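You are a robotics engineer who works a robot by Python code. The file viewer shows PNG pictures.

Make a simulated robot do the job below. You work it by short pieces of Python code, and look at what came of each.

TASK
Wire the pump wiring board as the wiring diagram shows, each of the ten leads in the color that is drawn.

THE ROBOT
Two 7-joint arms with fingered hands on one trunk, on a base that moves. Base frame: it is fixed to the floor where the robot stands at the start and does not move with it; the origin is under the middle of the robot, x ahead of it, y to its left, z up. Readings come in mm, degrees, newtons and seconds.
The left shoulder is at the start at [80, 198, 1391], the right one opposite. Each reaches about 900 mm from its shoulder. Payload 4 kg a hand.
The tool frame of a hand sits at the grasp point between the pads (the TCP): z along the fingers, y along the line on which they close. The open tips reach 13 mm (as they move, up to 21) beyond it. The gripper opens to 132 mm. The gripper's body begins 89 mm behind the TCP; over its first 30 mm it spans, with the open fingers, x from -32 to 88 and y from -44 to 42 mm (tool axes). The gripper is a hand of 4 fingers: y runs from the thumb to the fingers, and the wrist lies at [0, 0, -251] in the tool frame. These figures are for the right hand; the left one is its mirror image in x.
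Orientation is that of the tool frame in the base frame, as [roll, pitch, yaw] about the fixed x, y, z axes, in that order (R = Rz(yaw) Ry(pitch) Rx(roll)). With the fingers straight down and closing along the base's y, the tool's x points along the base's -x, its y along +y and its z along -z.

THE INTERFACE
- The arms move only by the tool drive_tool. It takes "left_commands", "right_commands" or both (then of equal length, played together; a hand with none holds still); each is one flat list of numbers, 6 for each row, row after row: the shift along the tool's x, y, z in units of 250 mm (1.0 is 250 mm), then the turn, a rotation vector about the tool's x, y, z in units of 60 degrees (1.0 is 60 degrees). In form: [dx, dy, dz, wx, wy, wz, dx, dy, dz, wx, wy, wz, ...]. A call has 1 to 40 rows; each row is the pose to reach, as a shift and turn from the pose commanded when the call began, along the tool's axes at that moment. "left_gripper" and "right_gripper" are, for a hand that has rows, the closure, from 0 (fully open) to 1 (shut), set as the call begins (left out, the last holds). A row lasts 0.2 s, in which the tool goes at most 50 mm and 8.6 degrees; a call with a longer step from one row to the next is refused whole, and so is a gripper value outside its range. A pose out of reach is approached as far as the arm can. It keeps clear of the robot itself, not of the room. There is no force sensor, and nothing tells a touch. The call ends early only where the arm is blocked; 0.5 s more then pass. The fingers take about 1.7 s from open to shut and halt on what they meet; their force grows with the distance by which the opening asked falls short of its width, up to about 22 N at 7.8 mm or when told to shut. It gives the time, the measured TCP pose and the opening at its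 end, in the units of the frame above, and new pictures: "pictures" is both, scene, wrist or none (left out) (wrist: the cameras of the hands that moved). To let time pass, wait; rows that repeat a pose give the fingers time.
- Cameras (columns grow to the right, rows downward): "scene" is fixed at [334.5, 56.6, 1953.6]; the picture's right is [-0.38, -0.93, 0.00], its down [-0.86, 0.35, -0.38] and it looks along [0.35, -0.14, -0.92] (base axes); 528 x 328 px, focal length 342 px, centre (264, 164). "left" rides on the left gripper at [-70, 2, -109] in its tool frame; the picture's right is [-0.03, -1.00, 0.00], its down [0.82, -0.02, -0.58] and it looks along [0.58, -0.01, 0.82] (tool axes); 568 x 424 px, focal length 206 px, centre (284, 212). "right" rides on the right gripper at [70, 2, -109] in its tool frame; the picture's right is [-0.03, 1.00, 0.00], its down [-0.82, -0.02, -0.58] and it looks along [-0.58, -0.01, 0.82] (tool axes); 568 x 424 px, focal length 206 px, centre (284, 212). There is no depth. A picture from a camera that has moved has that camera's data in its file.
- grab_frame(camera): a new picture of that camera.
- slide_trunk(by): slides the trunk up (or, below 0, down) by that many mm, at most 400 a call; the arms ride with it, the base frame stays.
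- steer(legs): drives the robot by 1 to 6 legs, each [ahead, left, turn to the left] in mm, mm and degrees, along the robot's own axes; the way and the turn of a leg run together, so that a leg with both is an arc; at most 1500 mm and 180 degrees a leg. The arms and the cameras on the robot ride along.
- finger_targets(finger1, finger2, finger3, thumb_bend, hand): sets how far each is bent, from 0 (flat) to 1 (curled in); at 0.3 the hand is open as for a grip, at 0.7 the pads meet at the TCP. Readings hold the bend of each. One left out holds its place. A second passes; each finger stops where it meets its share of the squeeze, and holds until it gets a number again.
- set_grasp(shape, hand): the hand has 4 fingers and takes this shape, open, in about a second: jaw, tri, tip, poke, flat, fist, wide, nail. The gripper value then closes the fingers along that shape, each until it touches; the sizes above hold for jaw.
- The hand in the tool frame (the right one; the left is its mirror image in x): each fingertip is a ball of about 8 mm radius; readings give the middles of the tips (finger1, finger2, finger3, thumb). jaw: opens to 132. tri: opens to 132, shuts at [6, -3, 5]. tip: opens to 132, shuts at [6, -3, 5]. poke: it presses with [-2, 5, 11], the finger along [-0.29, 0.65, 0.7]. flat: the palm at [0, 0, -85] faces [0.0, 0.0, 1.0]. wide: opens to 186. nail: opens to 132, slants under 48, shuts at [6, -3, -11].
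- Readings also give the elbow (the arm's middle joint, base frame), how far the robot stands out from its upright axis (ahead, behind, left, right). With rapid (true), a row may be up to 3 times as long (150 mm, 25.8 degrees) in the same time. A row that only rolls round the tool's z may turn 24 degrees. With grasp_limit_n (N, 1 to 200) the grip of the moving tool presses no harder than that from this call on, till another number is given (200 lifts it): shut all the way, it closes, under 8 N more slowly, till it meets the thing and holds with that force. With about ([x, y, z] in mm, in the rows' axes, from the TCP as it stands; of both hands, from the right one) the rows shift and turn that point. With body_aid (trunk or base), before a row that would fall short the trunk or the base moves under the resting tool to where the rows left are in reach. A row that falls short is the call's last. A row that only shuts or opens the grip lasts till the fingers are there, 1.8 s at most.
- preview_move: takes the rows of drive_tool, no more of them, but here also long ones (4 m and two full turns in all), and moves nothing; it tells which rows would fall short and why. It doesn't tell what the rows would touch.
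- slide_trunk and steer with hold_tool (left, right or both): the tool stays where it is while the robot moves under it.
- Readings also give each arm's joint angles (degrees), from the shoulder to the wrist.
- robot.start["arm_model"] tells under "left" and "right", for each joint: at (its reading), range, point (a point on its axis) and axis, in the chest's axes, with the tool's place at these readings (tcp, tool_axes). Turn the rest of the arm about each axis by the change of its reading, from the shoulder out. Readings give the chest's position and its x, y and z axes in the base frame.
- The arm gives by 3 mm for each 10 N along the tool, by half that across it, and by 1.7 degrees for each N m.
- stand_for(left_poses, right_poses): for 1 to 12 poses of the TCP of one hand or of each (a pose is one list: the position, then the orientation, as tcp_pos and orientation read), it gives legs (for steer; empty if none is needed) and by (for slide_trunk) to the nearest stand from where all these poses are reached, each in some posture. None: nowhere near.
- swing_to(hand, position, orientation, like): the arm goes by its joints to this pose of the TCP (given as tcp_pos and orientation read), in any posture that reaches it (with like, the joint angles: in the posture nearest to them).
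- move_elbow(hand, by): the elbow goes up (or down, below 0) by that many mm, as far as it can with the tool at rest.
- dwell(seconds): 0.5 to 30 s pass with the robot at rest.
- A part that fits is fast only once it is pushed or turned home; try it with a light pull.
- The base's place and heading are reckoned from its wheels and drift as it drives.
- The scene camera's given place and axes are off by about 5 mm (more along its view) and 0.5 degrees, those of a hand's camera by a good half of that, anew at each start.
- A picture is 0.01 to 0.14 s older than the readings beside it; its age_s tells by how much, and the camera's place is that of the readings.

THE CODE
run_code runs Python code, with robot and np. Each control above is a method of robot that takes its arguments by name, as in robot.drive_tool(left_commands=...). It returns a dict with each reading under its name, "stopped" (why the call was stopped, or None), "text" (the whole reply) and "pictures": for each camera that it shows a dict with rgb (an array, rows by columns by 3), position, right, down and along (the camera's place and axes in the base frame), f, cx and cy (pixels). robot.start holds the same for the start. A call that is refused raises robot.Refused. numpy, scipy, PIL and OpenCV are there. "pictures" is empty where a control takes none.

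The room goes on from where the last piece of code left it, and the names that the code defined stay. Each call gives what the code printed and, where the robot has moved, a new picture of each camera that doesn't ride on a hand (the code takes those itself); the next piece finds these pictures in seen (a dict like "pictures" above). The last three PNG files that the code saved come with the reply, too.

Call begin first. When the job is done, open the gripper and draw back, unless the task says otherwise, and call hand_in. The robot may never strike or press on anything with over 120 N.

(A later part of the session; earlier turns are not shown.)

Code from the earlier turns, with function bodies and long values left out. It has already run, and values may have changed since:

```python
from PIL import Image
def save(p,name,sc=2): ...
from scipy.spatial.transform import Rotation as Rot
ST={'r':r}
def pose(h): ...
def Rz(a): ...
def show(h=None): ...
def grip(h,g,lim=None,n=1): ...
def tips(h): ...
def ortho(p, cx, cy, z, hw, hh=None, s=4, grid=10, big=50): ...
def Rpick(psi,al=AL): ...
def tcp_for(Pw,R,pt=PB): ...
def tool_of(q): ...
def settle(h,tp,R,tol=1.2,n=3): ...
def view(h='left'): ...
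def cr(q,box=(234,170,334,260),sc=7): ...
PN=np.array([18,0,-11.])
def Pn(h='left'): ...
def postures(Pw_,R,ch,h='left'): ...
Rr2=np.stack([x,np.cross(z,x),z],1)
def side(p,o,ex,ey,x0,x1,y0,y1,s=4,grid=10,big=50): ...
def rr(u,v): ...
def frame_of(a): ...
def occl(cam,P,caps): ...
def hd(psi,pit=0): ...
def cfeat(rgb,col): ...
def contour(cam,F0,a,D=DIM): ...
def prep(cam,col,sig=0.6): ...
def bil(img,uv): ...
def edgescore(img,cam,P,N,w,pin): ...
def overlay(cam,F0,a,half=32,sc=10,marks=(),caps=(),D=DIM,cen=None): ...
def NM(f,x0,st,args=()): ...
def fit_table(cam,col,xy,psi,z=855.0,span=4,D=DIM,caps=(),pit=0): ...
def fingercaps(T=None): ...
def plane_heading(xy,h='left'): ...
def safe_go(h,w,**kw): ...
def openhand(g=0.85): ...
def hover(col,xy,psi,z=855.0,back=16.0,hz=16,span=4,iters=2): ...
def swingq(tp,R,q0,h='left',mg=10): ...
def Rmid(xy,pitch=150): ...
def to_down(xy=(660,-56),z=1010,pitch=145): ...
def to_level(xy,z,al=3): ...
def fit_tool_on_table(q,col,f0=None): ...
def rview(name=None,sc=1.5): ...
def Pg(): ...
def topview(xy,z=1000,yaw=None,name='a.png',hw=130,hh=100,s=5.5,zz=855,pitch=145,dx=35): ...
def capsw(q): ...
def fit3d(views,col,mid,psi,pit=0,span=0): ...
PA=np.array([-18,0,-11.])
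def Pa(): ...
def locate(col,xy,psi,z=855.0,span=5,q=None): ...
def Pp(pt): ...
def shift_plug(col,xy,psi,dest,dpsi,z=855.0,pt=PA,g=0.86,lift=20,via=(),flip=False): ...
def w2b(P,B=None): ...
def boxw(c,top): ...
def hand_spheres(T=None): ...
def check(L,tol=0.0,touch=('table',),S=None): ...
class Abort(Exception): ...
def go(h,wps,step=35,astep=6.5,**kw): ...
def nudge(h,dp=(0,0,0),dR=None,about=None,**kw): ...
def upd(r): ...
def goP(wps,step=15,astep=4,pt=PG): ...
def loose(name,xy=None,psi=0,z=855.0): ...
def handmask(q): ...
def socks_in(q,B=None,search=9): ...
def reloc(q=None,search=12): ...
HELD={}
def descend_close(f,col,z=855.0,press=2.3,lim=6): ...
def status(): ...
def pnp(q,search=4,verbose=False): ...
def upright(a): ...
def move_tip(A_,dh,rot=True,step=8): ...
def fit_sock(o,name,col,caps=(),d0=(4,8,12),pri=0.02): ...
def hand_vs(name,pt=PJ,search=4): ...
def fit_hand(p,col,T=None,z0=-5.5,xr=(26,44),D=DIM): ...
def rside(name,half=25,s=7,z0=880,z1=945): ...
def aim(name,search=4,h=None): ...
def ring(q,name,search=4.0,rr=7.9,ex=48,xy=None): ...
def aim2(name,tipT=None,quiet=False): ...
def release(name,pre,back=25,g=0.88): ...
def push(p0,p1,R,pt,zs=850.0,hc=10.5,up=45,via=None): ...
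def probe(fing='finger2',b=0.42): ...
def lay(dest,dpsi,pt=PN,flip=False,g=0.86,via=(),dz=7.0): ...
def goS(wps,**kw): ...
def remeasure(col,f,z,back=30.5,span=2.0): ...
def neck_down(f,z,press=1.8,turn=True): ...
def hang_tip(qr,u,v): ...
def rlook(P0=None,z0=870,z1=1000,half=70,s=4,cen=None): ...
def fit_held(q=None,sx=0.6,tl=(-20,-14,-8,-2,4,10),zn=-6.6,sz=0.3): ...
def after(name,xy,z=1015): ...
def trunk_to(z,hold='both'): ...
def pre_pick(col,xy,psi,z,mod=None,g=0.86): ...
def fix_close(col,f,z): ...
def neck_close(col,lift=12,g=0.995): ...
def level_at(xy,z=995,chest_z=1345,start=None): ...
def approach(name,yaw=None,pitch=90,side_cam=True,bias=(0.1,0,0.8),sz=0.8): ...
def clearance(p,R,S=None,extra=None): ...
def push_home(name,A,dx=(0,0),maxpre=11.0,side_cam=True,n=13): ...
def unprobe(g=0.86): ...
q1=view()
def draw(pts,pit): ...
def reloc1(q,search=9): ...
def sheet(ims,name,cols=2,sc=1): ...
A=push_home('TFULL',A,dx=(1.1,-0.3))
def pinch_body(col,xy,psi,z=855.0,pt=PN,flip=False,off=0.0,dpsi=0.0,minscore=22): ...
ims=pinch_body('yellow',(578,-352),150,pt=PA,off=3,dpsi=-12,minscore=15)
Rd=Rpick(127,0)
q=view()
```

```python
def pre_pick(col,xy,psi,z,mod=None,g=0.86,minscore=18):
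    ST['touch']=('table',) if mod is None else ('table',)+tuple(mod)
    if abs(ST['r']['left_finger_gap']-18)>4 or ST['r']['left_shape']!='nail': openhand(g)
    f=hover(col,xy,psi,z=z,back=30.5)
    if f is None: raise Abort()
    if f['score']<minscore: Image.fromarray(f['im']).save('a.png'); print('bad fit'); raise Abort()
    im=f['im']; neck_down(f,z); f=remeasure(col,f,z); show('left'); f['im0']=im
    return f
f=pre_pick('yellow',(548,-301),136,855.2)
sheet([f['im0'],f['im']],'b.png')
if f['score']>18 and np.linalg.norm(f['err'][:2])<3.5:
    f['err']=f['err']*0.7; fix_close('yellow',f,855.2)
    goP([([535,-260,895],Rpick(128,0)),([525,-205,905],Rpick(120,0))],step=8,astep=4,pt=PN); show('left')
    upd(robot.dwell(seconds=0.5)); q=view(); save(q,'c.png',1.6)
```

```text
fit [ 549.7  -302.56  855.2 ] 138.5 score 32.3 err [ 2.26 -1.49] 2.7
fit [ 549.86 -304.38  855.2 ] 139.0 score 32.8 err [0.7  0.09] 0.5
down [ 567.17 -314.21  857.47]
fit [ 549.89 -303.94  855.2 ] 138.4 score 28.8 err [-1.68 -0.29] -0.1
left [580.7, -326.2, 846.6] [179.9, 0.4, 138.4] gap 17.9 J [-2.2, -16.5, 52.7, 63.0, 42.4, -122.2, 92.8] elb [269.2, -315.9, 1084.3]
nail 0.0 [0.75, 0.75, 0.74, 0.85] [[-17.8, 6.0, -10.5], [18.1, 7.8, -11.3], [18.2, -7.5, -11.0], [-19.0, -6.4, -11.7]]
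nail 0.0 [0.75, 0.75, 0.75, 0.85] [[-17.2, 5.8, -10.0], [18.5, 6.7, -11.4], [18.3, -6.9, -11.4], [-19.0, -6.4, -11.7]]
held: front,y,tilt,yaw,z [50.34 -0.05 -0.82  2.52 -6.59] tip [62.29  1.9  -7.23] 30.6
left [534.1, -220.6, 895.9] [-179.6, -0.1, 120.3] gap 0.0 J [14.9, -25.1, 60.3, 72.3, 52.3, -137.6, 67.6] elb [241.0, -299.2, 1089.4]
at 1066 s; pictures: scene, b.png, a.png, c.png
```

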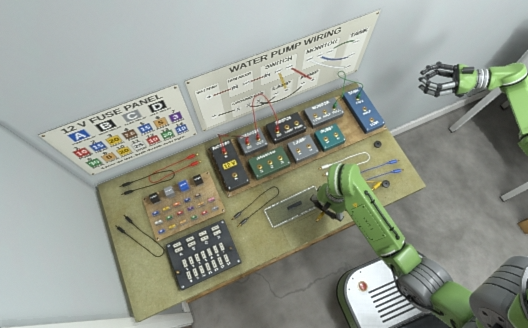

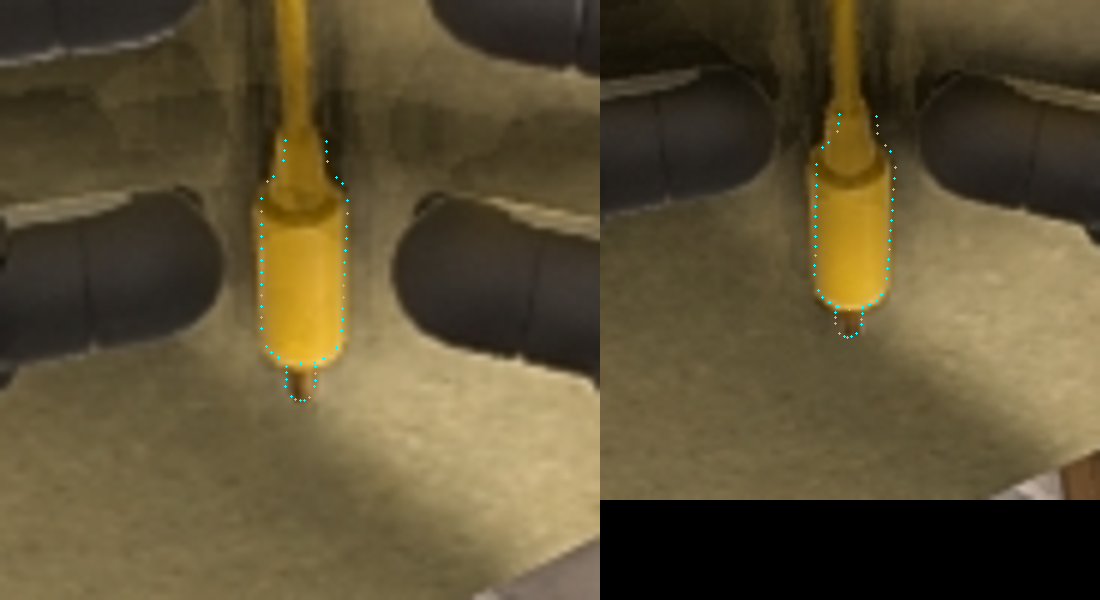

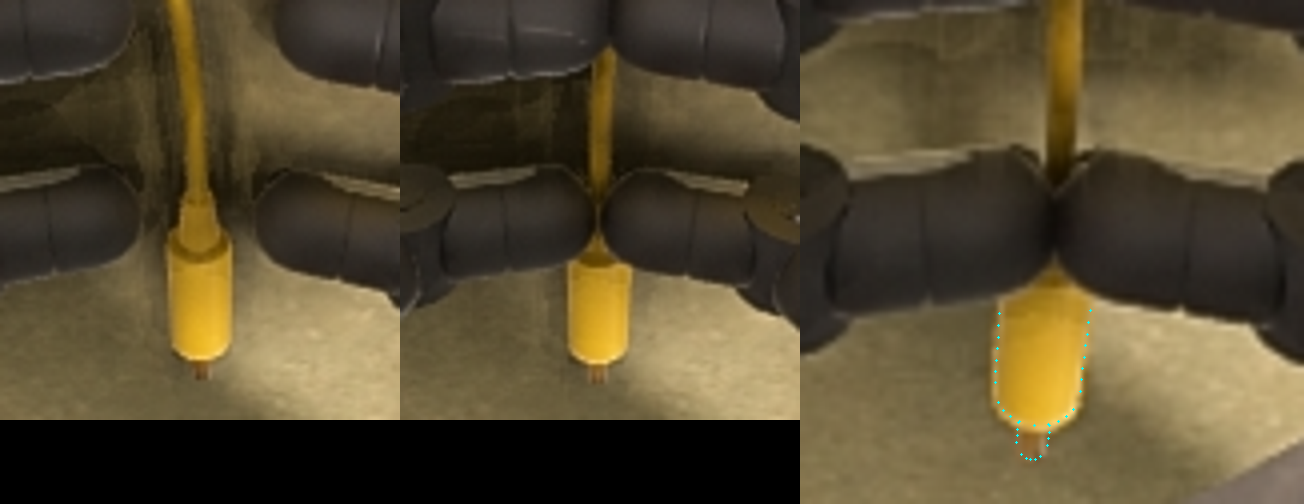

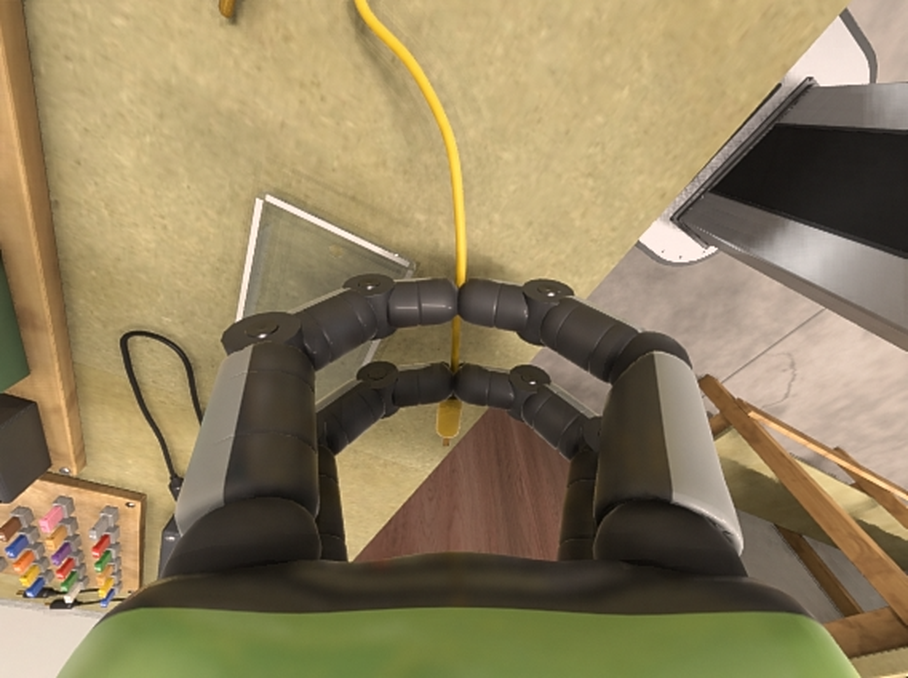

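```python
goP([([560,-215,945],Rpick(125,-30))],step=10,astep=4,pt=PN); show('left')
upd(robot.dwell(seconds=0.5)); q=view(); Image.fromarray(ortho(q,610,-390,853,150,110,4)).save('a.png'); save(q,'b.png',1.5)
```

```text
left [571.8, -232.1, 944.1] [-179.9, 30.3, 125.1] gap 0.0 J [30.6, -25.2, 62.7, 72.1, 79.8, -132.0, 62.2] elb [240.0, -281.3, 1091.3]
at 1068 s; pictures: scene, a.png, b.png
```

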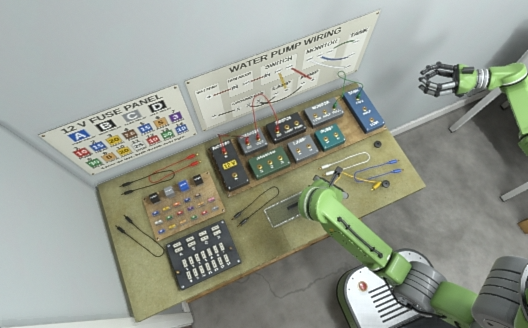

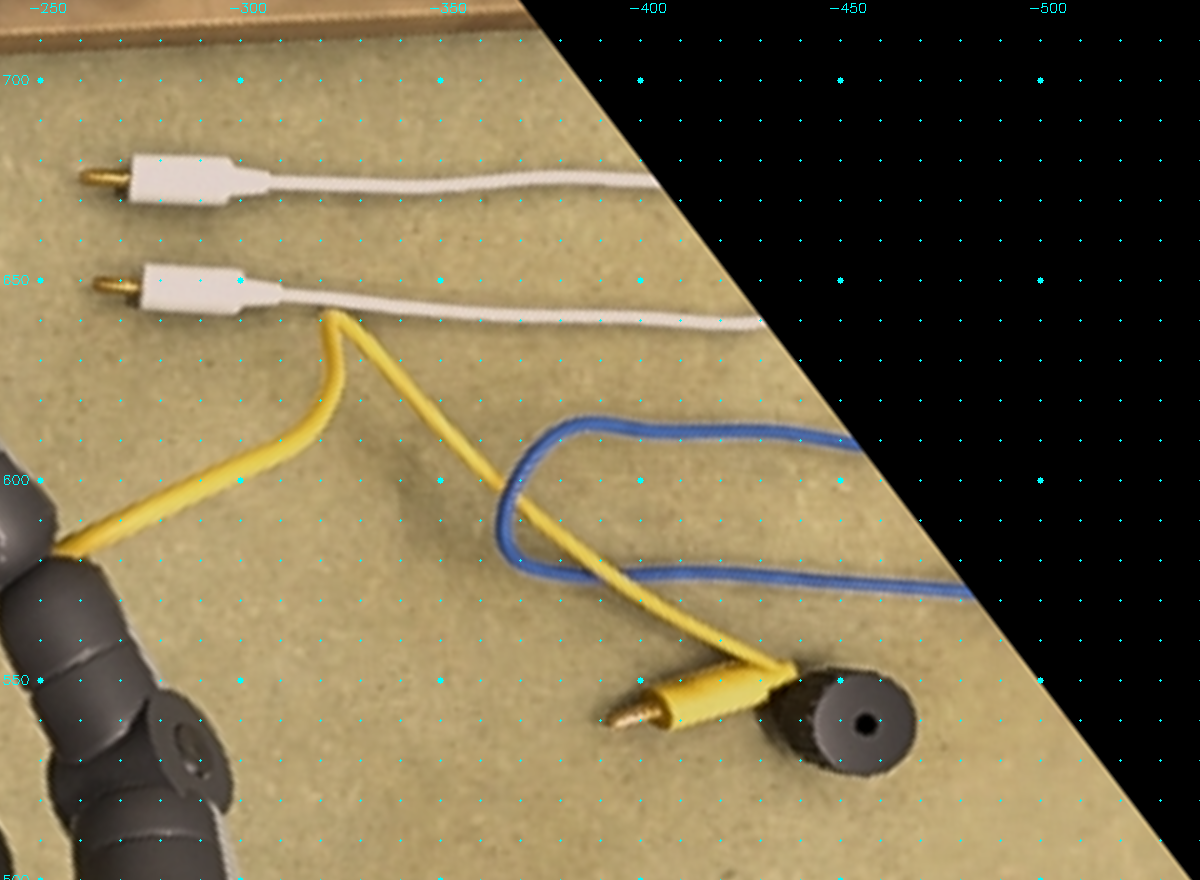

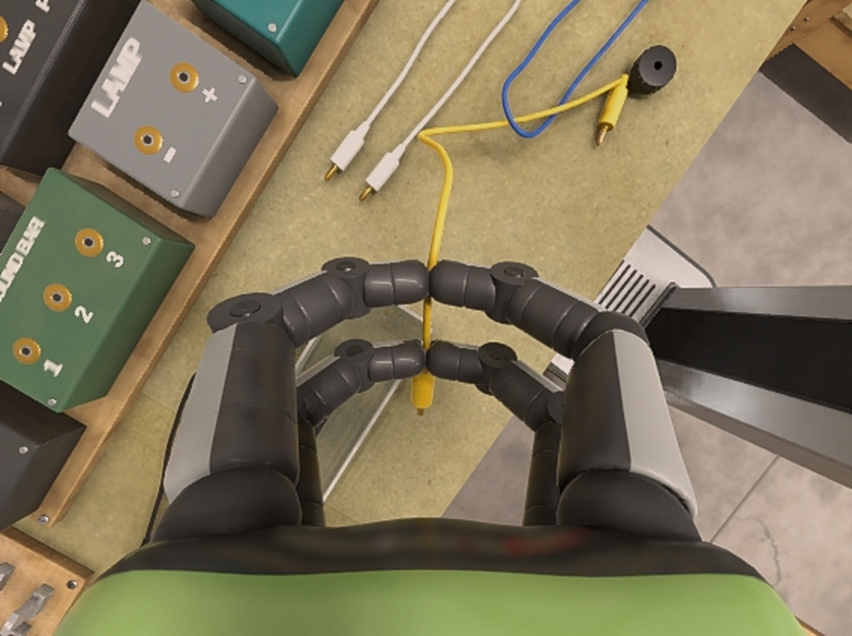

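```python
goP([([590,-150,935],Rpick(125,-30))],step=8,astep=4,pt=PN); upd(robot.dwell(seconds=0.3)); q1=view()
goP([([600,-80,935],Rpick(125,-30))],step=8,astep=4,pt=PN); show('left')
upd(robot.dwell(seconds=0.5)); q=view(); sheet([cr(q1,(200,0,520,200),3),cr(q,(200,0,520,200),3)],'a.png')
```

```text
Traceback (most recent call last):
  File "code166", line 1, in <module>
    goP([([590,-150,935],Rpick(125,-30))],step=8,astep=4,pt=PN); upd(robot.dwell(seconds=0.3)); q1=view()
                                                                     ~~~~~~~~~~~^^^^^^^^^^^^^
Refused: 0.3 is not a number from 0.5 to 30
at 1072 s; pictures: scene
```

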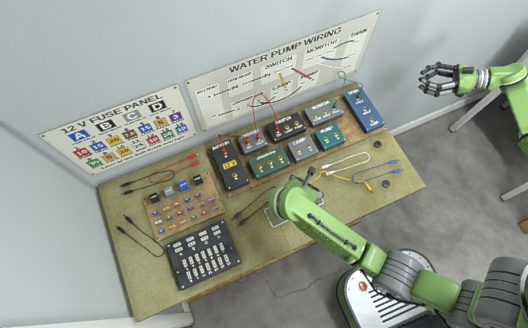

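```python
q1=view()
goP([([600,-80,935],Rpick(125,-30))],step=8,astep=4,pt=PN); show('left')
upd(robot.dwell(seconds=0.5)); q=view(); sheet([cr(q1,(200,0,520,200),3),cr(q,(200,0,520,200),3)],'a.png')
```

```text
left [614.3, -98.1, 934.4] [179.8, 30.2, 124.9] gap 0.0 J [41.9, 3.2, 51.0, 48.7, 79.1, -131.7, 48.6] elb [313.2, -196.9, 1120.3]
at 1074 s; pictures: scene, a.png
```

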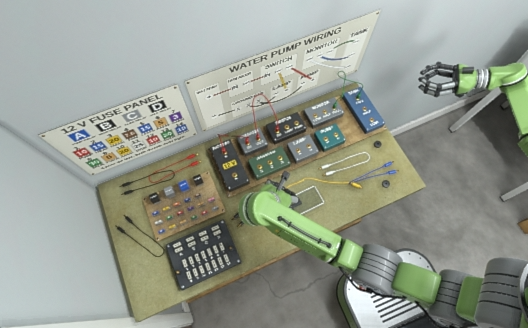

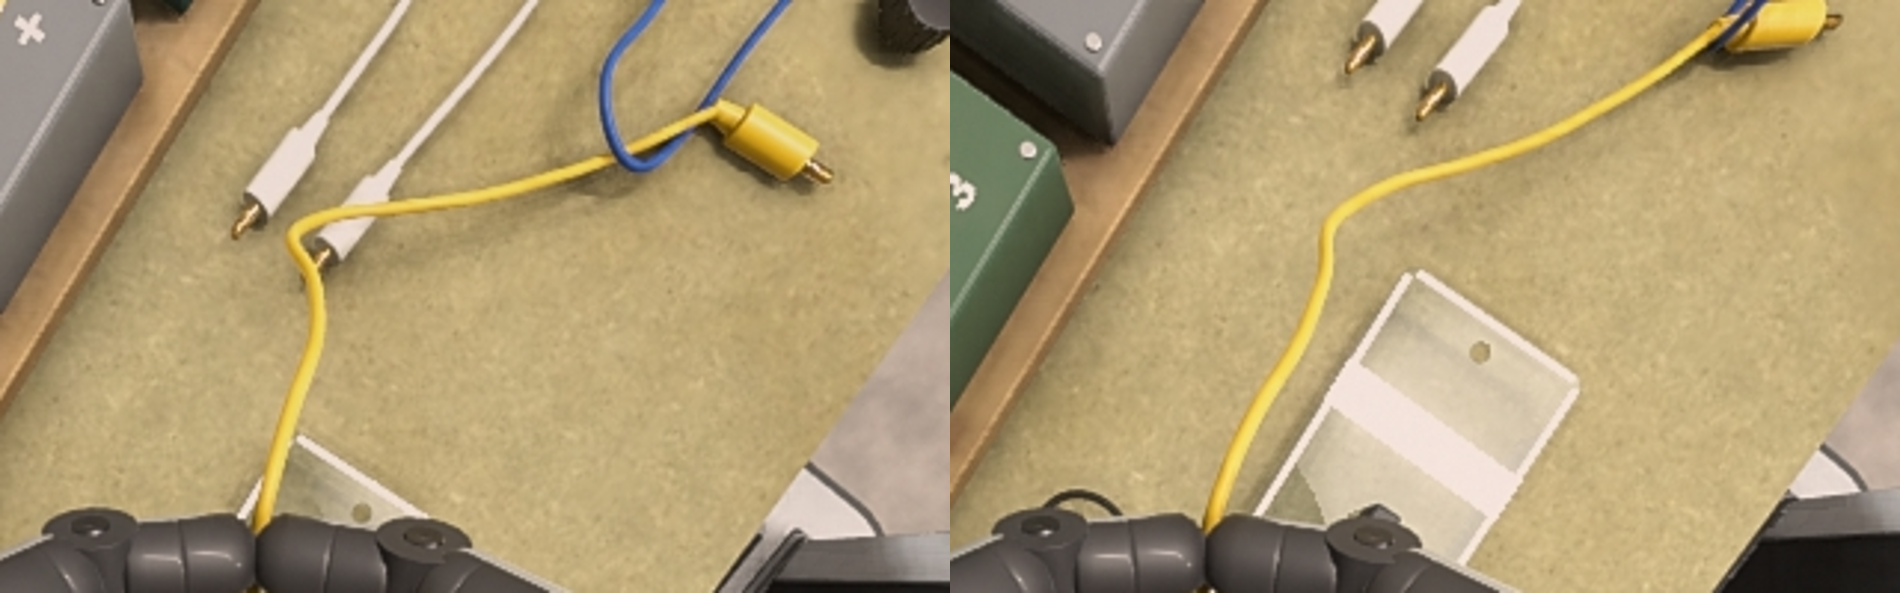

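```python
goS([([610,-130,1020],Rpick(150,-35)),([600,-230,1100],Rmid((600,-230),135))],step=12,astep=4,pt=PN); show('left')
upd(robot.dwell(seconds=0.5)); q1=view()
goS([([590,-290,1150],Rmid((590,-290),130))],step=8,astep=4,pt=PN); show('left')
upd(robot.dwell(seconds=0.8)); q=view(); sheet([q1['rgb'],q['rgb']],'a.png',sc=1.6)
```

```text
STOPPED: stopped in row 11 (left hand): the arm was blocked; the commanded pose is now the measured one
_joint angles: [20.8, 19.3, 27.2, 42.1, -132.9, 95.2, -27.7]
right_elbow: [376.4, -775.3, 1103.3]
left joints allow a turn about the tool's z of: [300.0, 0.0]
trunk travel left (down, up): [-763.0, 77.0]
robot x, y, heading: [107.5, -510.5, -0.2]
stands out: [717.0, 275.0, 355.0, 441.0]
chest position: [110.1, -508.4, 1354.1]
chest axes: [[1.0, 0.0007, -0.0022], [-0.0007, 1.0, 0.0], [0.0022, 0.0, 1.0]]
stopped in row 11 (left hand): the arm was blocked; the commanded pose is now the measured one
Traceback (most recent call last):
  File "code125", line 2, in goS
    for w_ in wps: goP([w_],**kw)
                   ~~~^^^^^^^^^^^
  File "code66", line 66, in goP
    if not safe_go('left',[(tcp_for(P_,R_,pt),R_) for P_,R_ in wps],step=step,astep=astep): raise Abort()
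           ~~~~~~~^^^^^^^^^^^^^^^^^^^^^^^^^^^^^^^^^^^^^^^^^^^^^^^^^^^^^^^^^^^^^^^^^^^^^^^^
  File "code53", line 7, in safe_go
    r=go(h,w,**kw); return not r['stopped']
  File "code66", line 51, in go
    if r['stopped']: raise Abort()
                     ^^^^^^^^^^^^^
Abort
at 1080 s; pictures: scene
```

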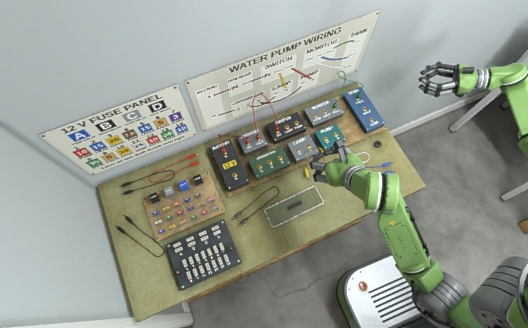

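```python
show('left'); tips('left'); q=view(); save(q,'a.png',1.5)
```

```text
left [623.0, -212.6, 1092.3] [179.1, 43.2, -175.6] gap 0.0 J [17.3, -40.6, 75.4, 94.9, 41.3, -105.4, 113.4] elb [202.5, -306.3, 1110.4]
nail 0.0 [0.75, 0.75, 0.75, 0.86] [[-17.2, 5.8, -10.0], [18.5, 6.7, -11.4], [18.3, -6.2, -11.0], [-17.6, -7.1, -10.9]]
at 1083 s; pictures: a.png
```

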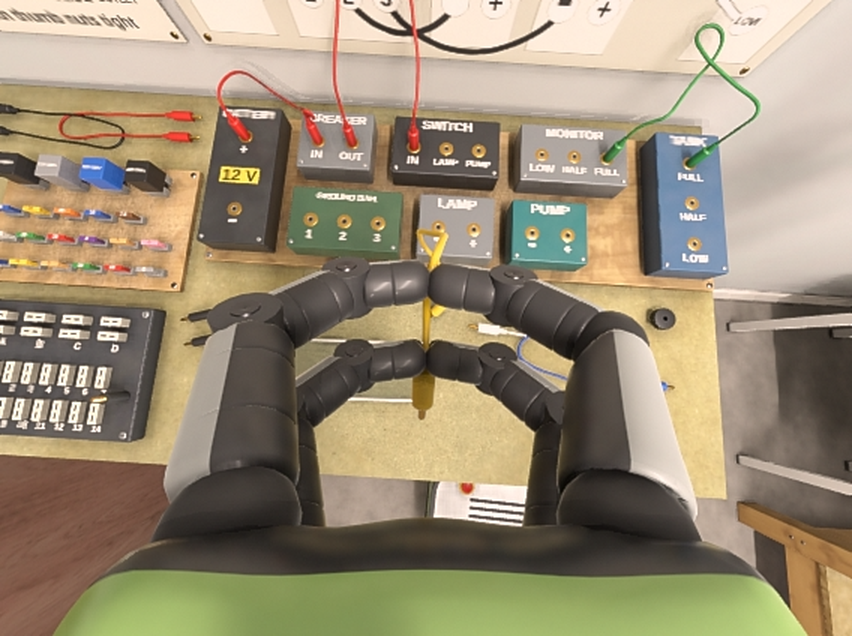

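```python
goS([([660,-215,1130],Rmid((660,-215),135)),([680,-215,1215],Rmid((680,-215),128))],step=10,astep=4,pt=PN); show('left')
print(safe_go('right',[(np.array([720,-640,1040.]),Rz(8)@Rr2)],step=30)); show('right')
upd(robot.dwell(seconds=1.5)); q=view(); qr,imr=rview(); sheet([q['rgb'],imr],'a.png',sc=1.5)
```

```text
left [698.3, -209.9, 1221.9] [-179.6, 51.9, -169.0] gap 0.0 J [11.7, -21.7, 86.2, 78.1, 36.6, -110.3, 125.3] elb [291.2, -289.7, 1157.0]
pose err [ 1.3 -2.8  0.5] 0.2 []
True
right [721.3, -642.8, 1040.5] [-179.9, 75.8, -112.8] gap 11.9 J [20.2, 5.6, 37.7, 56.1, -139.4, 108.9, -25.3] elb [338.1, -760.1, 1088.9]
at 1092 s; pictures: scene, a.png
```

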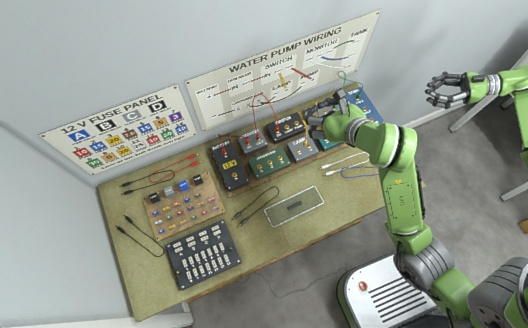

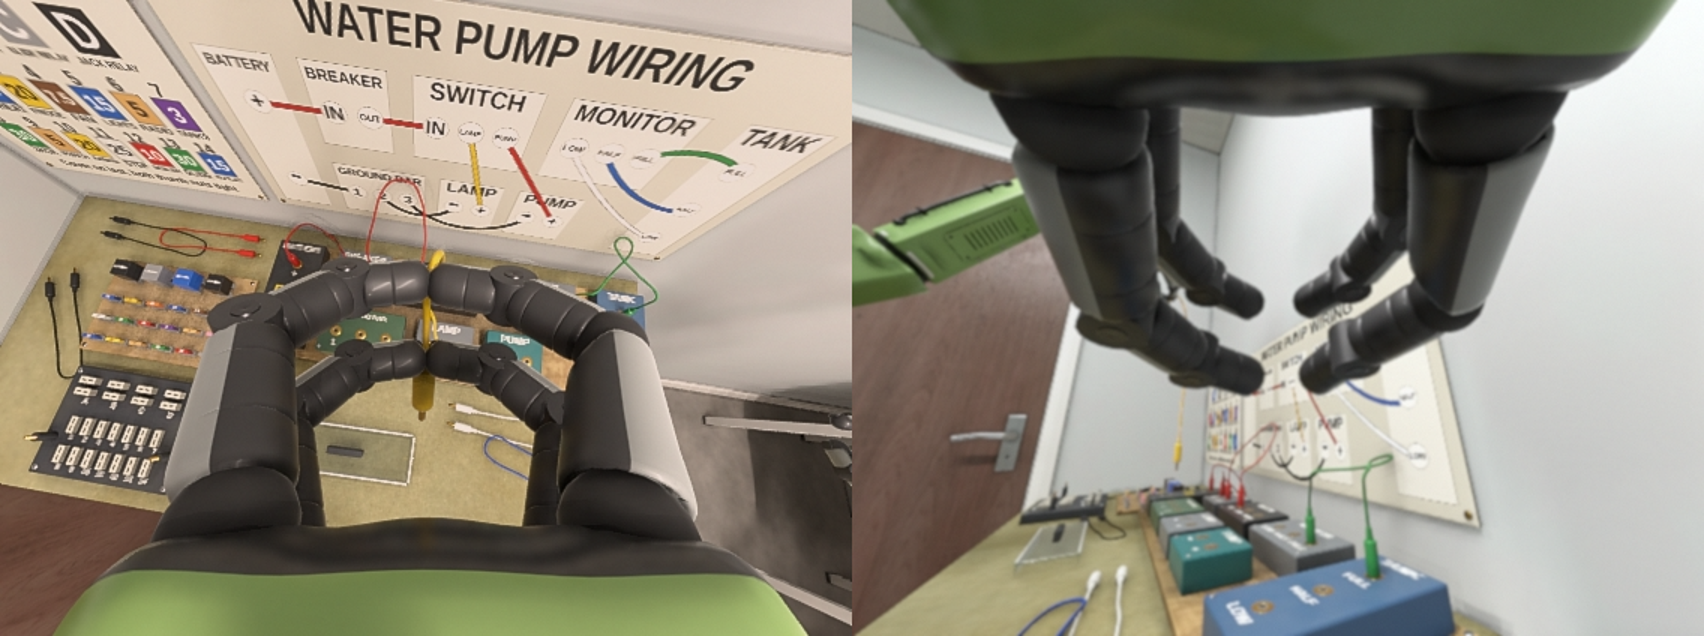

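```python
T=hang_tip(qr,216,314.7); off=T-Pn(); print(T,off)
R0=pose('left')[1]; xy=(680,-125); R=Rmid(xy,128); dyaw=Rot.from_matrix(R@R0.T).as_rotvec()[2]; off=Rz(np.degrees(dyaw))@off
P=np.array([729,-122,892.])-off; print(P)
goS([(P+[0,0,35],R)],step=10,pt=PN); upd(robot.dwell(seconds=2)); ims=[rlook(cen=(729,-122,0))]
goS([(P,R)],step=8,pt=PN); upd(robot.dwell(seconds=1.0)); ims.append(rlook(cen=(729,-122,0)))
q=view(); ims.append(q['rgb']); show('left'); sheet(ims,'a.png',cols=3)
```

```text
[ 737.9  -203.44  952.87] [  59.01   10.09 -261.45]
[ 672.61 -142.1  1153.45]
left [690.6, -136.6, 1161.8] [-179.9, 51.9, -159.6] gap 0.0 J [18.3, -24.6, 78.3, 80.2, 28.5, -98.3, 121.6] elb [269.9, -283.6, 1127.3]
at 1099 s; pictures: scene, a.png
```

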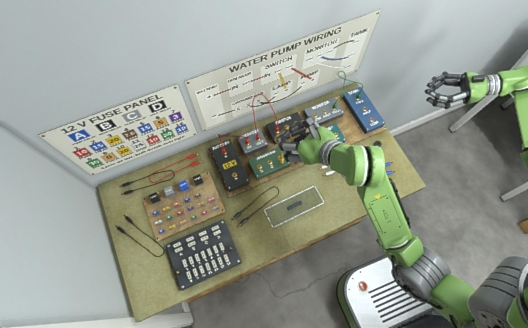

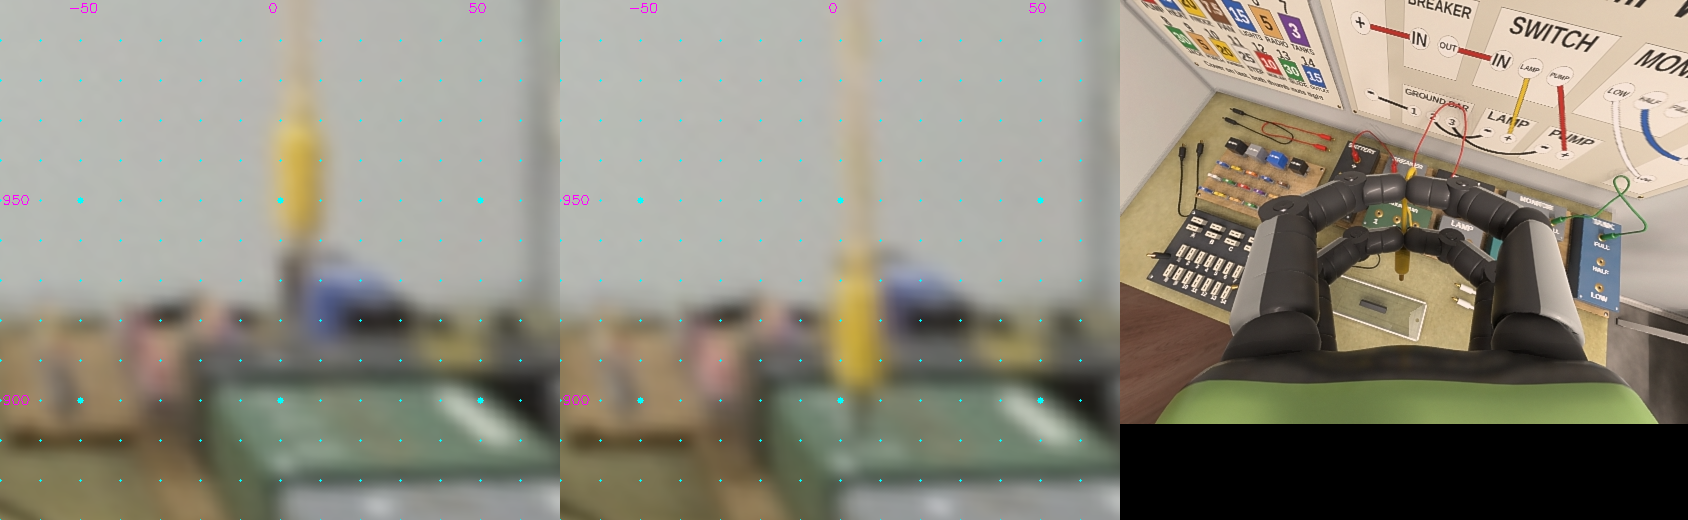

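```python
P=Pn()
draw([P+[3,-3,-7],P+[28,-20,-18],P+[58,-43,-50],P+[85,-62,-95],[785,-222,1005]],[127,124,117,106,93]); show('left')
upd(robot.dwell(seconds=0.5)); im0=rlook(cen=(750,-135,0))
o=fit_held(sx=1.2,sz=0.8)
print(safe_go('right',[(np.array([740,-520,1030.]),Rr2),(np.array([768,-390,998.]),Rr2)],step=25)); show('right')
sheet([im0,o['q']['rgb']],'b.png')
A=approach('SLAMP',pitch=92)
```

```text
left [796.4, -220.6, 1020.8] [-175.2, 86.8, -167.2] gap 0.0 J [8.8, -14.5, 36.5, 72.3, 7.1, -8.4, 87.4] elb [241.3, -301.4, 1048.3]
held: front,y,tilt,yaw,z [50.16 -0.87 -4.72  2.14 -6.57] tip [ 61.98   0.77 -10.19] 40.5
pose err [-4.5  2.4 -2.1] 0.3 []
True
right [763.5, -387.6, 995.9] [-179.9, 75.3, -120.9] gap 11.9 J [-13.4, 6.1, 34.1, 52.8, -127.7, 56.6, 2.5] elb [337.0, -669.1, 1083.3]
clear at home [(6.1, 'plug SIN', [18.0, 28.0, -20.0]), (17.4, 'lamp', [26.0, -37.0, -90.0]), (21.0, 'sw', [18.0, -43.0, -47.0])]
pose err [ 3.73 -1.14  1.71] 0.3 []
left [862.6, -214.4, 969.3] [172.7, 87.9, -179.0] gap 0.0 J [8.1, 5.9, 23.5, 52.0, -1.4, 7.8, 87.2] elb [318.8, -294.6, 1062.8]
held: front,y,tilt,yaw,z [ 49.58  -0.29 -12.62   0.89  -5.42] tip [ 60.52   0.38 -14.94] 34.2
FIT CHANGED [ 61.98   0.77 -10.19]
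AIM SLAMP ring [-0.8  1.5] 46 | tip err [2.1 2.2] h 18.4 | neck err [-7.1  1.7] h 60.8
AIM SLAMP ring [0.6 1.8] 47 | tip err [ 0.2 -0.3] h 8.1 | neck err [-9.  -0.8] h 50.5
AIM SLAMP ring [0.2 0.2] 41 | tip err [ 1.3 -0.2] h 4.1 | neck err [-7.8 -0.8] h 46.4
AIM SLAMP ring [-0.2  1.5] 39 | tip err [0.  0.7] h 4.5 | neck err [-9.1  0.2] h 46.9
at 1115 s; pictures: scene, b.png, a.png
```

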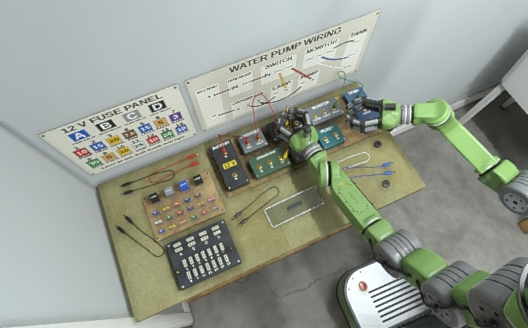

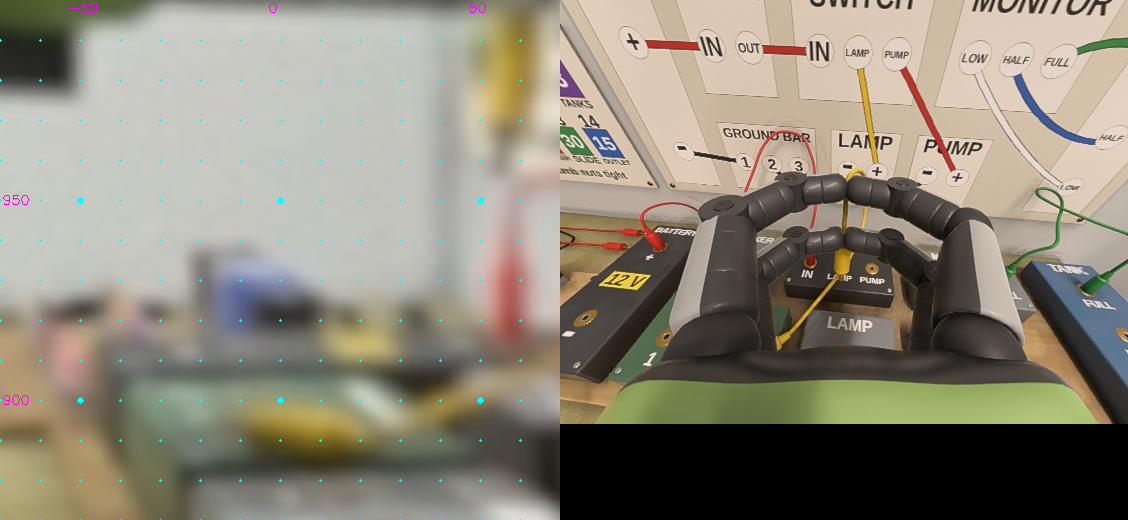

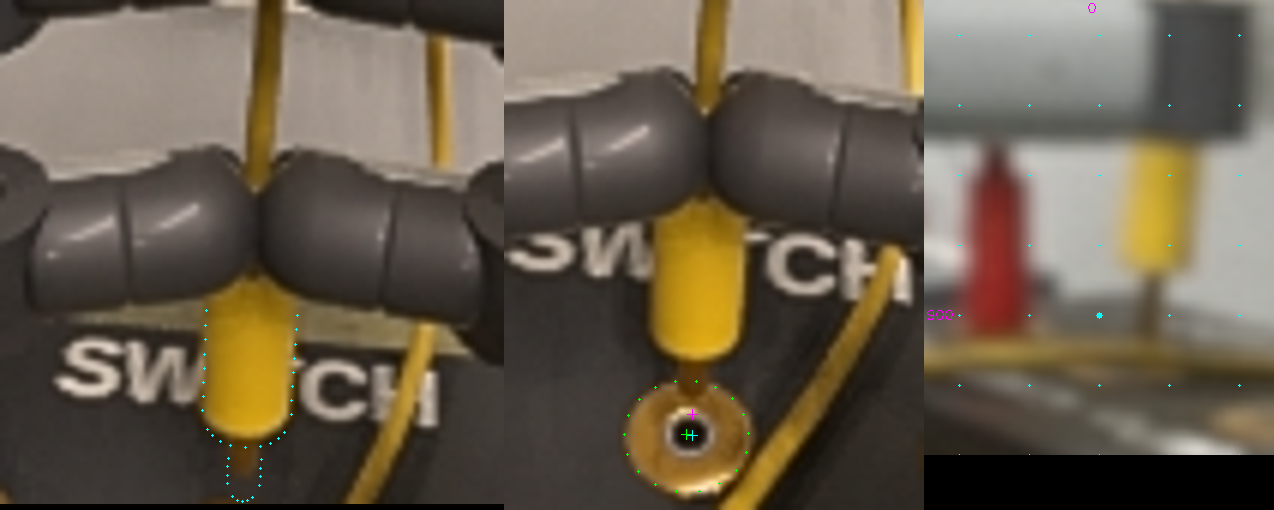

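```python
HELD['tip']=np.array([62.0,0.4,-9.8])
def reaim(name,h=3.5,side_cam=True):
    A=aim2(name); nudge('left',[A['e'][0],A['e'][1],A['e'][2]+h],step=4,hold=2); A=aim2(name)
    if np.linalg.norm(A['e'][:2])>0.9: nudge('left',[A['e'][0]*.8,A['e'][1]*.8,0],step=4,hold=2); A=aim2(name)
    sheet([A['im']]+([rside(name)[0]] if side_cam else []),'a.png',cols=3); return A
A=reaim('SLAMP')
```

```text
AIM SLAMP ring [-0.2  1.5] 37 | tip err [-4.2  0.1] h 3.0 | neck err [-9.1  0.2] h 46.9
AIM SLAMP ring [2.  1.1] 41 | tip err [0.8 1.1] h 4.1 | neck err [-4.1  1.3] h 48.0
AIM SLAMP ring [1.  0.1] 45 | tip err [-0.8 -0.8] h 2.1 | neck err [-5.7 -0.6] h 46.0
at 1117 s; pictures: scene, a.png
```

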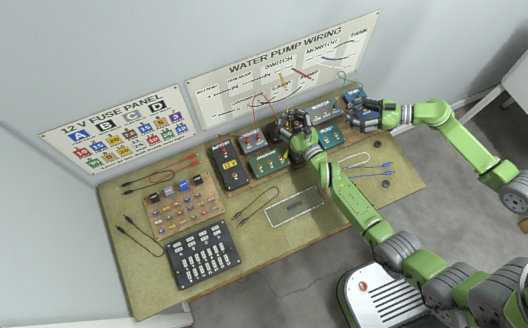

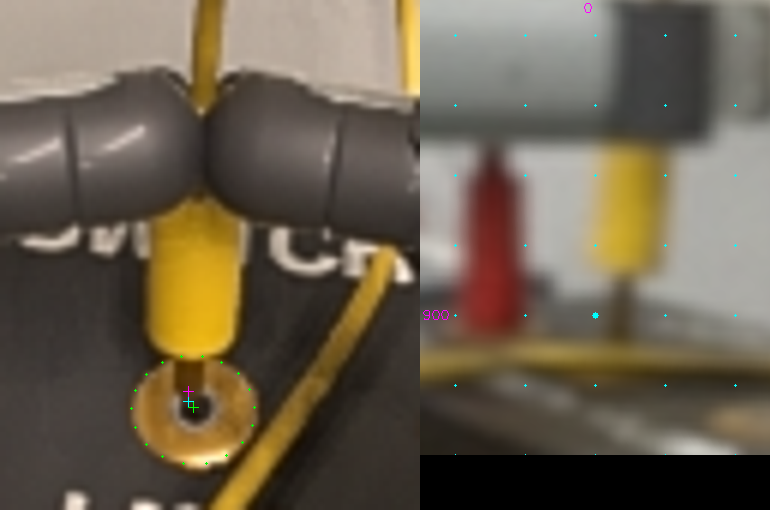

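```python
A=push_home('SLAMP',A,dx=(0.5,0))
if A['ok']:
    q=release('SLAMP',ST['pre']); im=cr(q,(234,170,334,280),4)
    p,R=pose('left'); zb=R[:,2].copy(); zb[2]=0; nudge('left',-zb*25+[0,0,65],step=15)
    print(safe_go('right',[(np.array([740,-520,1030.]),Rr2),(np.array([720,-700,1050.]),Rr2)],step=30))
    to_down((700,-230),1020); upd(robot.dwell(seconds=0.5)); q=view()
    sheet([im,ortho(q,810,-190,893,110,100,3.5)],'b.png')
    q=topview((620,-410),z=1010,name='c.png',hw=150,hh=110,s=4,dx=60)
```

```text
AIM SLAMP ring [0.1 1.5] 45 | tip err [0.4 0.3] h 3.8 | neck err [-4.5  0.5] h 47.7
k 0 depth 1.9 neck h 41.9 pre 0.1 neck err [-5.4  0.3]
k 1 depth 3.8 neck h 40.1 pre 1.2 neck err [-4.7  0.3]
k 2 depth 5.5 neck h 38.4 pre 2.5 neck err [-3.1 -0.3]
k 3 depth 6.5 neck h 37.4 pre 4.5 neck err [-1.2 -0.6]
k 4 depth 7.1 neck h 36.7 pre 6.9 neck err [-0.9  0.4]
k 5 depth 8.6 neck h 35.3 pre 8.4 neck err [-0.9 -0.3]
k 6 depth 11.3 neck h 32.5 pre 8.3 neck err [-1.2 -3. ]
k 7 depth 12.0 neck h 31.9 pre 10.3 neck err [-1.  -1.3]
k 8 depth 12.0 neck h 31.8 pre 11.0 neck err [-0.5 -1.3]
HOME
True
swing [   9.   -9.   53.   79.   34. -107.  124.] -> [8.9, -11.4, 56.7, 76.4, 32.8, -104.6, 122.9]
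at 1140 s; pictures: scene, a.png, b.png, c.png
```

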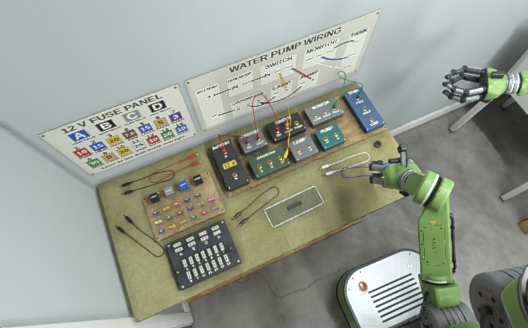

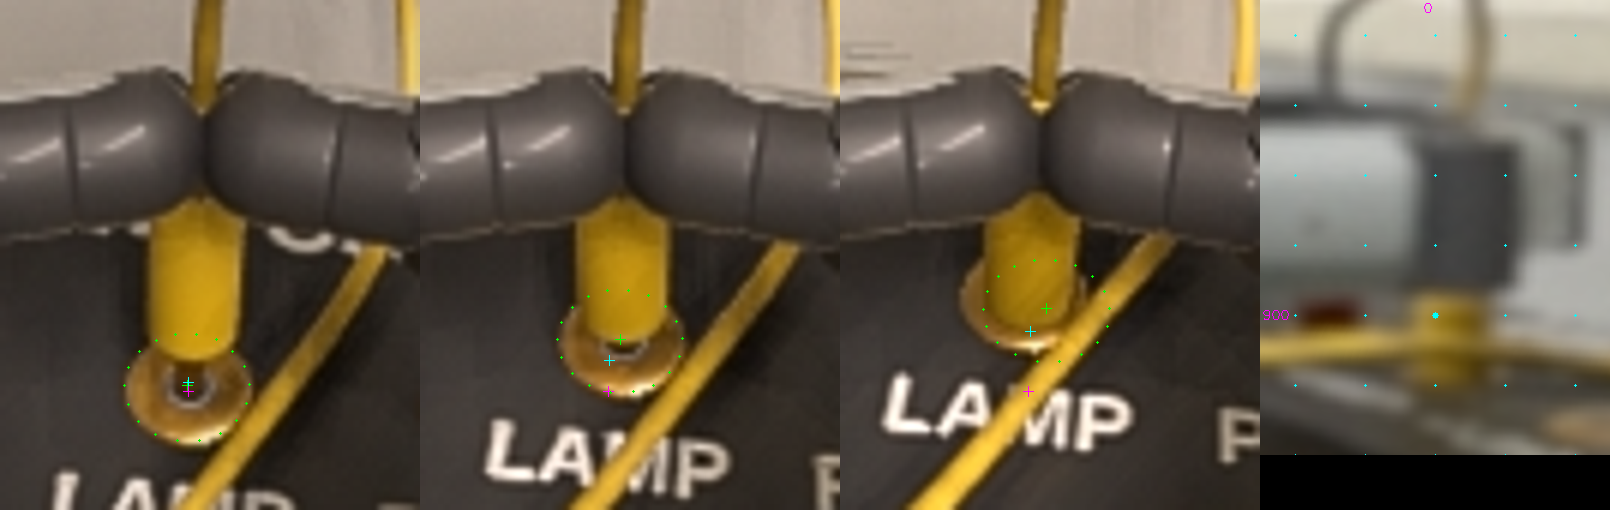

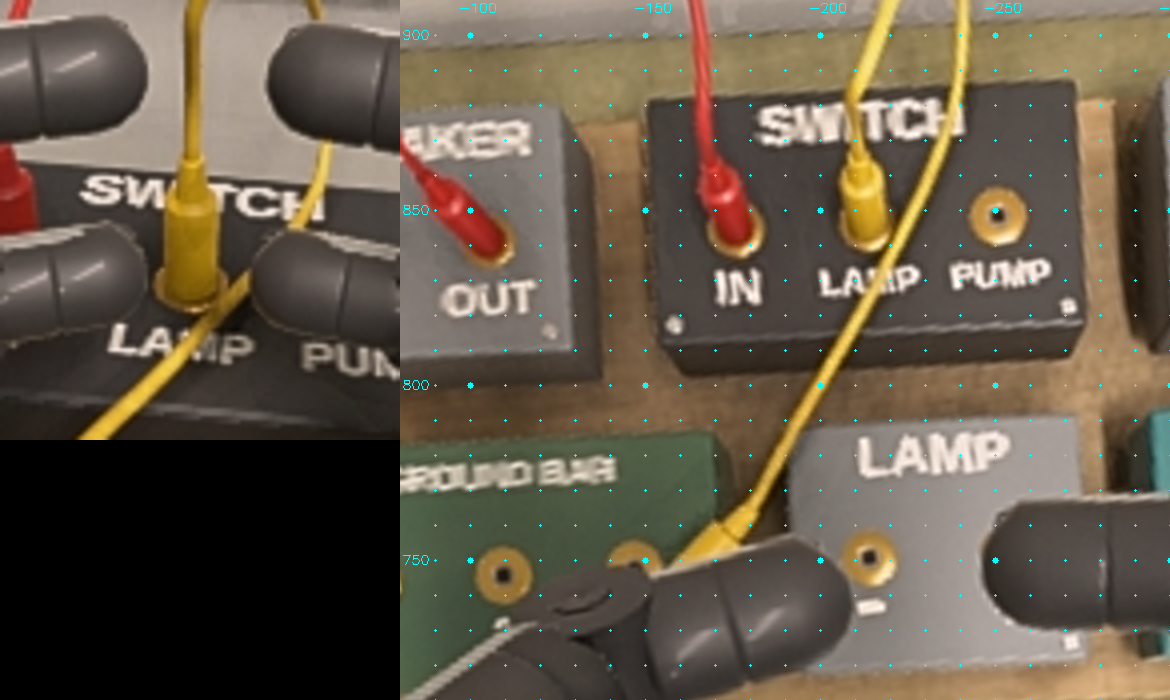

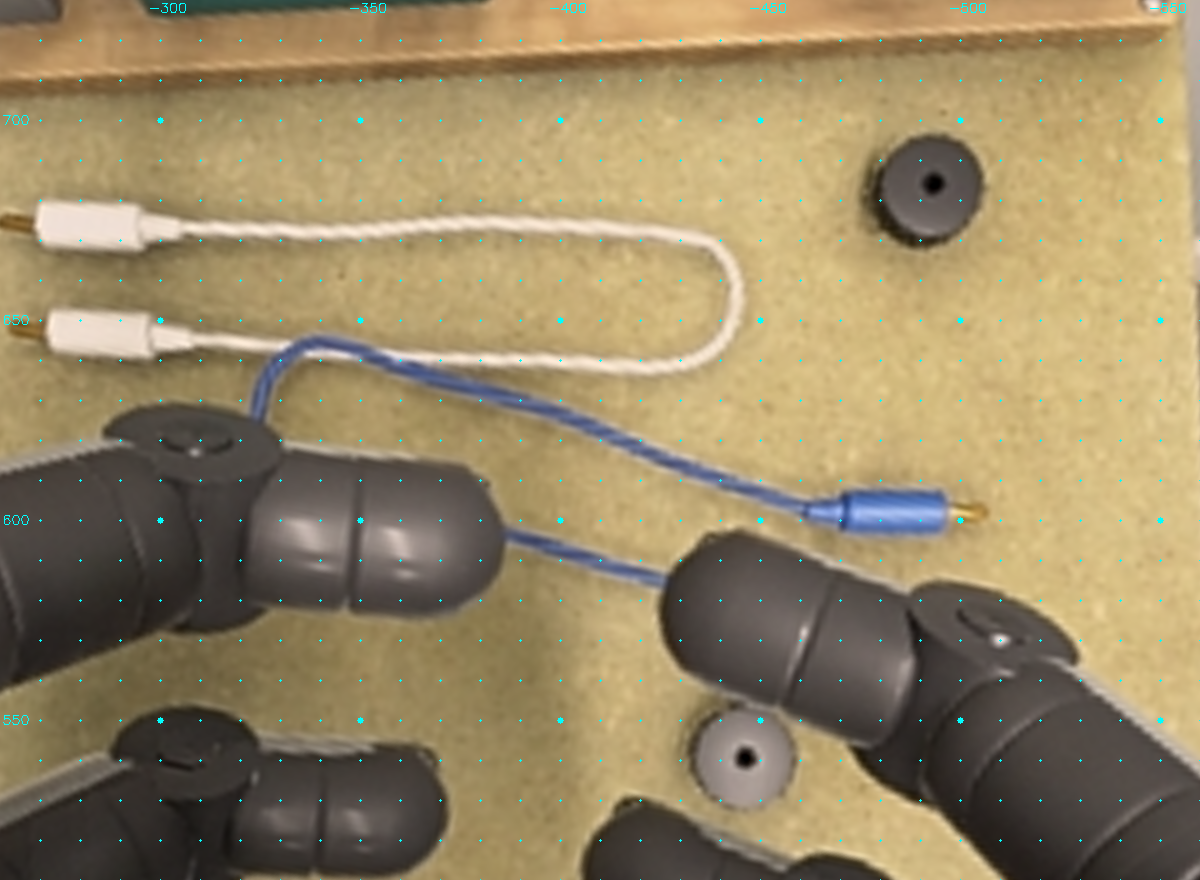

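```python
goP([([560,-455,960],Rpick(165,-12))],step=20,pt=PN); upd(robot.dwell(seconds=0.5)); show('left')
q=view(); Image.fromarray(ortho(q,600,-460,855,90,80,5)).save('a.png')
b1=locate('blue',(602,-483),270,q=q); b2=locate('blue',(573,-478),262,q=q,span=7)
```

```text
left [580.0, -459.2, 954.3] [-180.0, 11.8, 164.8] gap 16.6 J [-21.6, -23.8, 66.8, 71.6, 45.0, -129.1, 142.4] elb [255.0, -337.8, 1107.0]
loc [ 602.53 -482.71  855.  ] 270.4 52.1
loc [ 573.18 -473.1   855.  ] 256.9 55.5
at 1143 s; pictures: scene, a.png
```

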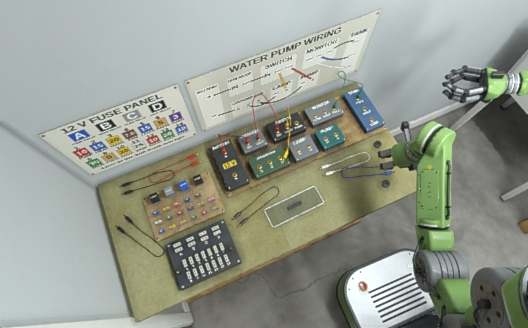

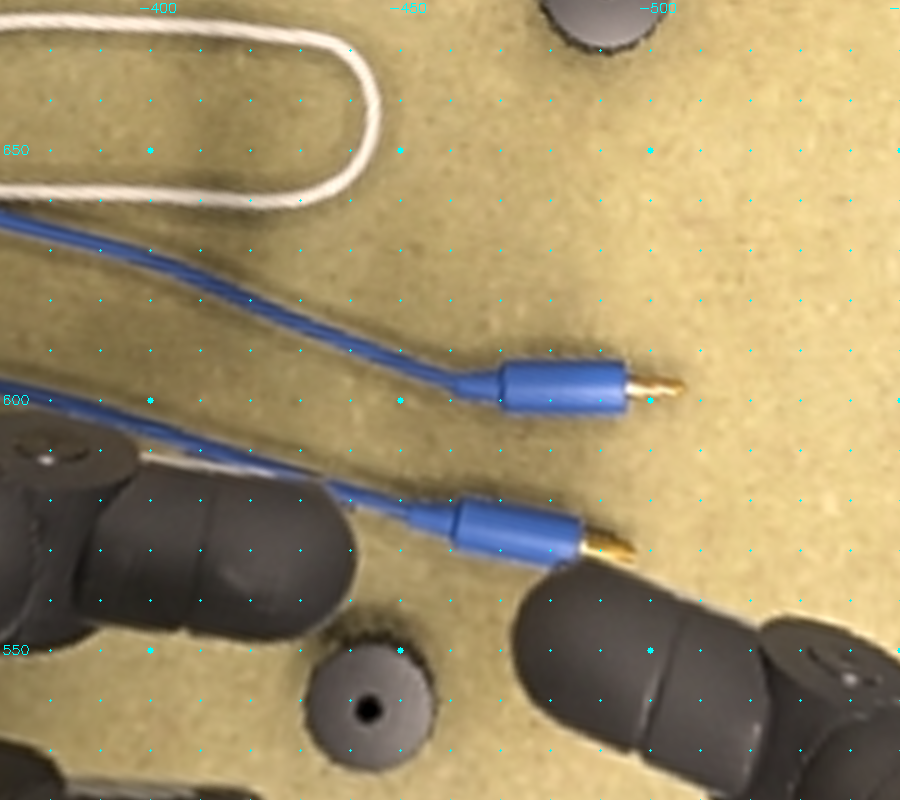

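```python
def spread(m,dirn,d1,d2,R,pt,zs=850.0,hc=10.5,via=None):
    m=np.array(m[:2],float); u=hd(dirn)
    goP((via or [])+[([*m,zs+70],R),([*m,zs+45],R)],step=20,pt=pt); settle('left',tcp_for([*m,zs+45],R,pt),R)
    go('left',[(tcp_for([*m,zs+22],R,pt),R)],step=10); settle('left',tcp_for([*m,zs+22],R,pt),R,tol=1.0)
    nudge('left',[0,0,zs+hc-Pp(pt)[2]],step=4,hold=1); print('probe down',Pp(pt))
    if d1: nudge('left',u*(d1+1.5),step=5,hold=1); print('pushed',Pp(pt))
    if d2: nudge('left',-u*((d1+1.5 if d1 else 0)+d2+1.5),step=5,hold=1); print('pushed',Pp(pt))
    nudge('left',u*(3 if d2 else -3)+[0,0,6],step=4); nudge('left',[0,0,40],step=12)
pt=probe()
spread((588.3,-475),-4,9,14,Rpick(176,0),pt)
unprobe()
goS([([610,-470,945],Rpick(100,0)),([610,-470,945],Rpick(10,0)),([611,-470,935],Rpick(-88,0))],step=25,astep=8,pt=PN); upd(robot.dwell(seconds=0.5)); show('left')
q=view(); Image.fromarray(ortho(q,600,-460,855,90,80,5)).save('a.png')
b1=locate('blue',(611,-483),270,q=q)
```

```text
fingers 16.5 [0.71, 0.42, 0.71, 0.57] [[-17.8, 15.3, -11.2], [17.6, 54.1, 4.6], [17.6, -15.6, -11.2], [-17.9, -15.8, -12.1]]
probe down [ 585.64 -474.38  862.17]
pushed [ 596.04 -475.57  860.86]
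pushed [ 570.86 -475.29  860.41]
nail 18.3 [0.7, 0.7, 0.7, 0.54] [[-17.8, 17.4, -10.7], [17.9, 16.7, -10.7], [18.5, -17.2, -11.5], [-17.9, -17.8, -11.1]]
left [611.4, -451.7, 923.7] [-179.6, 0.0, -87.7] gap 18.3 J [-18.5, 7.8, 28.7, 79.3, 65.4, -154.4, -93.8] elb [331.0, -358.9, 1076.0]
loc [ 605.74 -484.79  855.  ] 255.0 55.3
at 1173 s; pictures: scene, a.png
```

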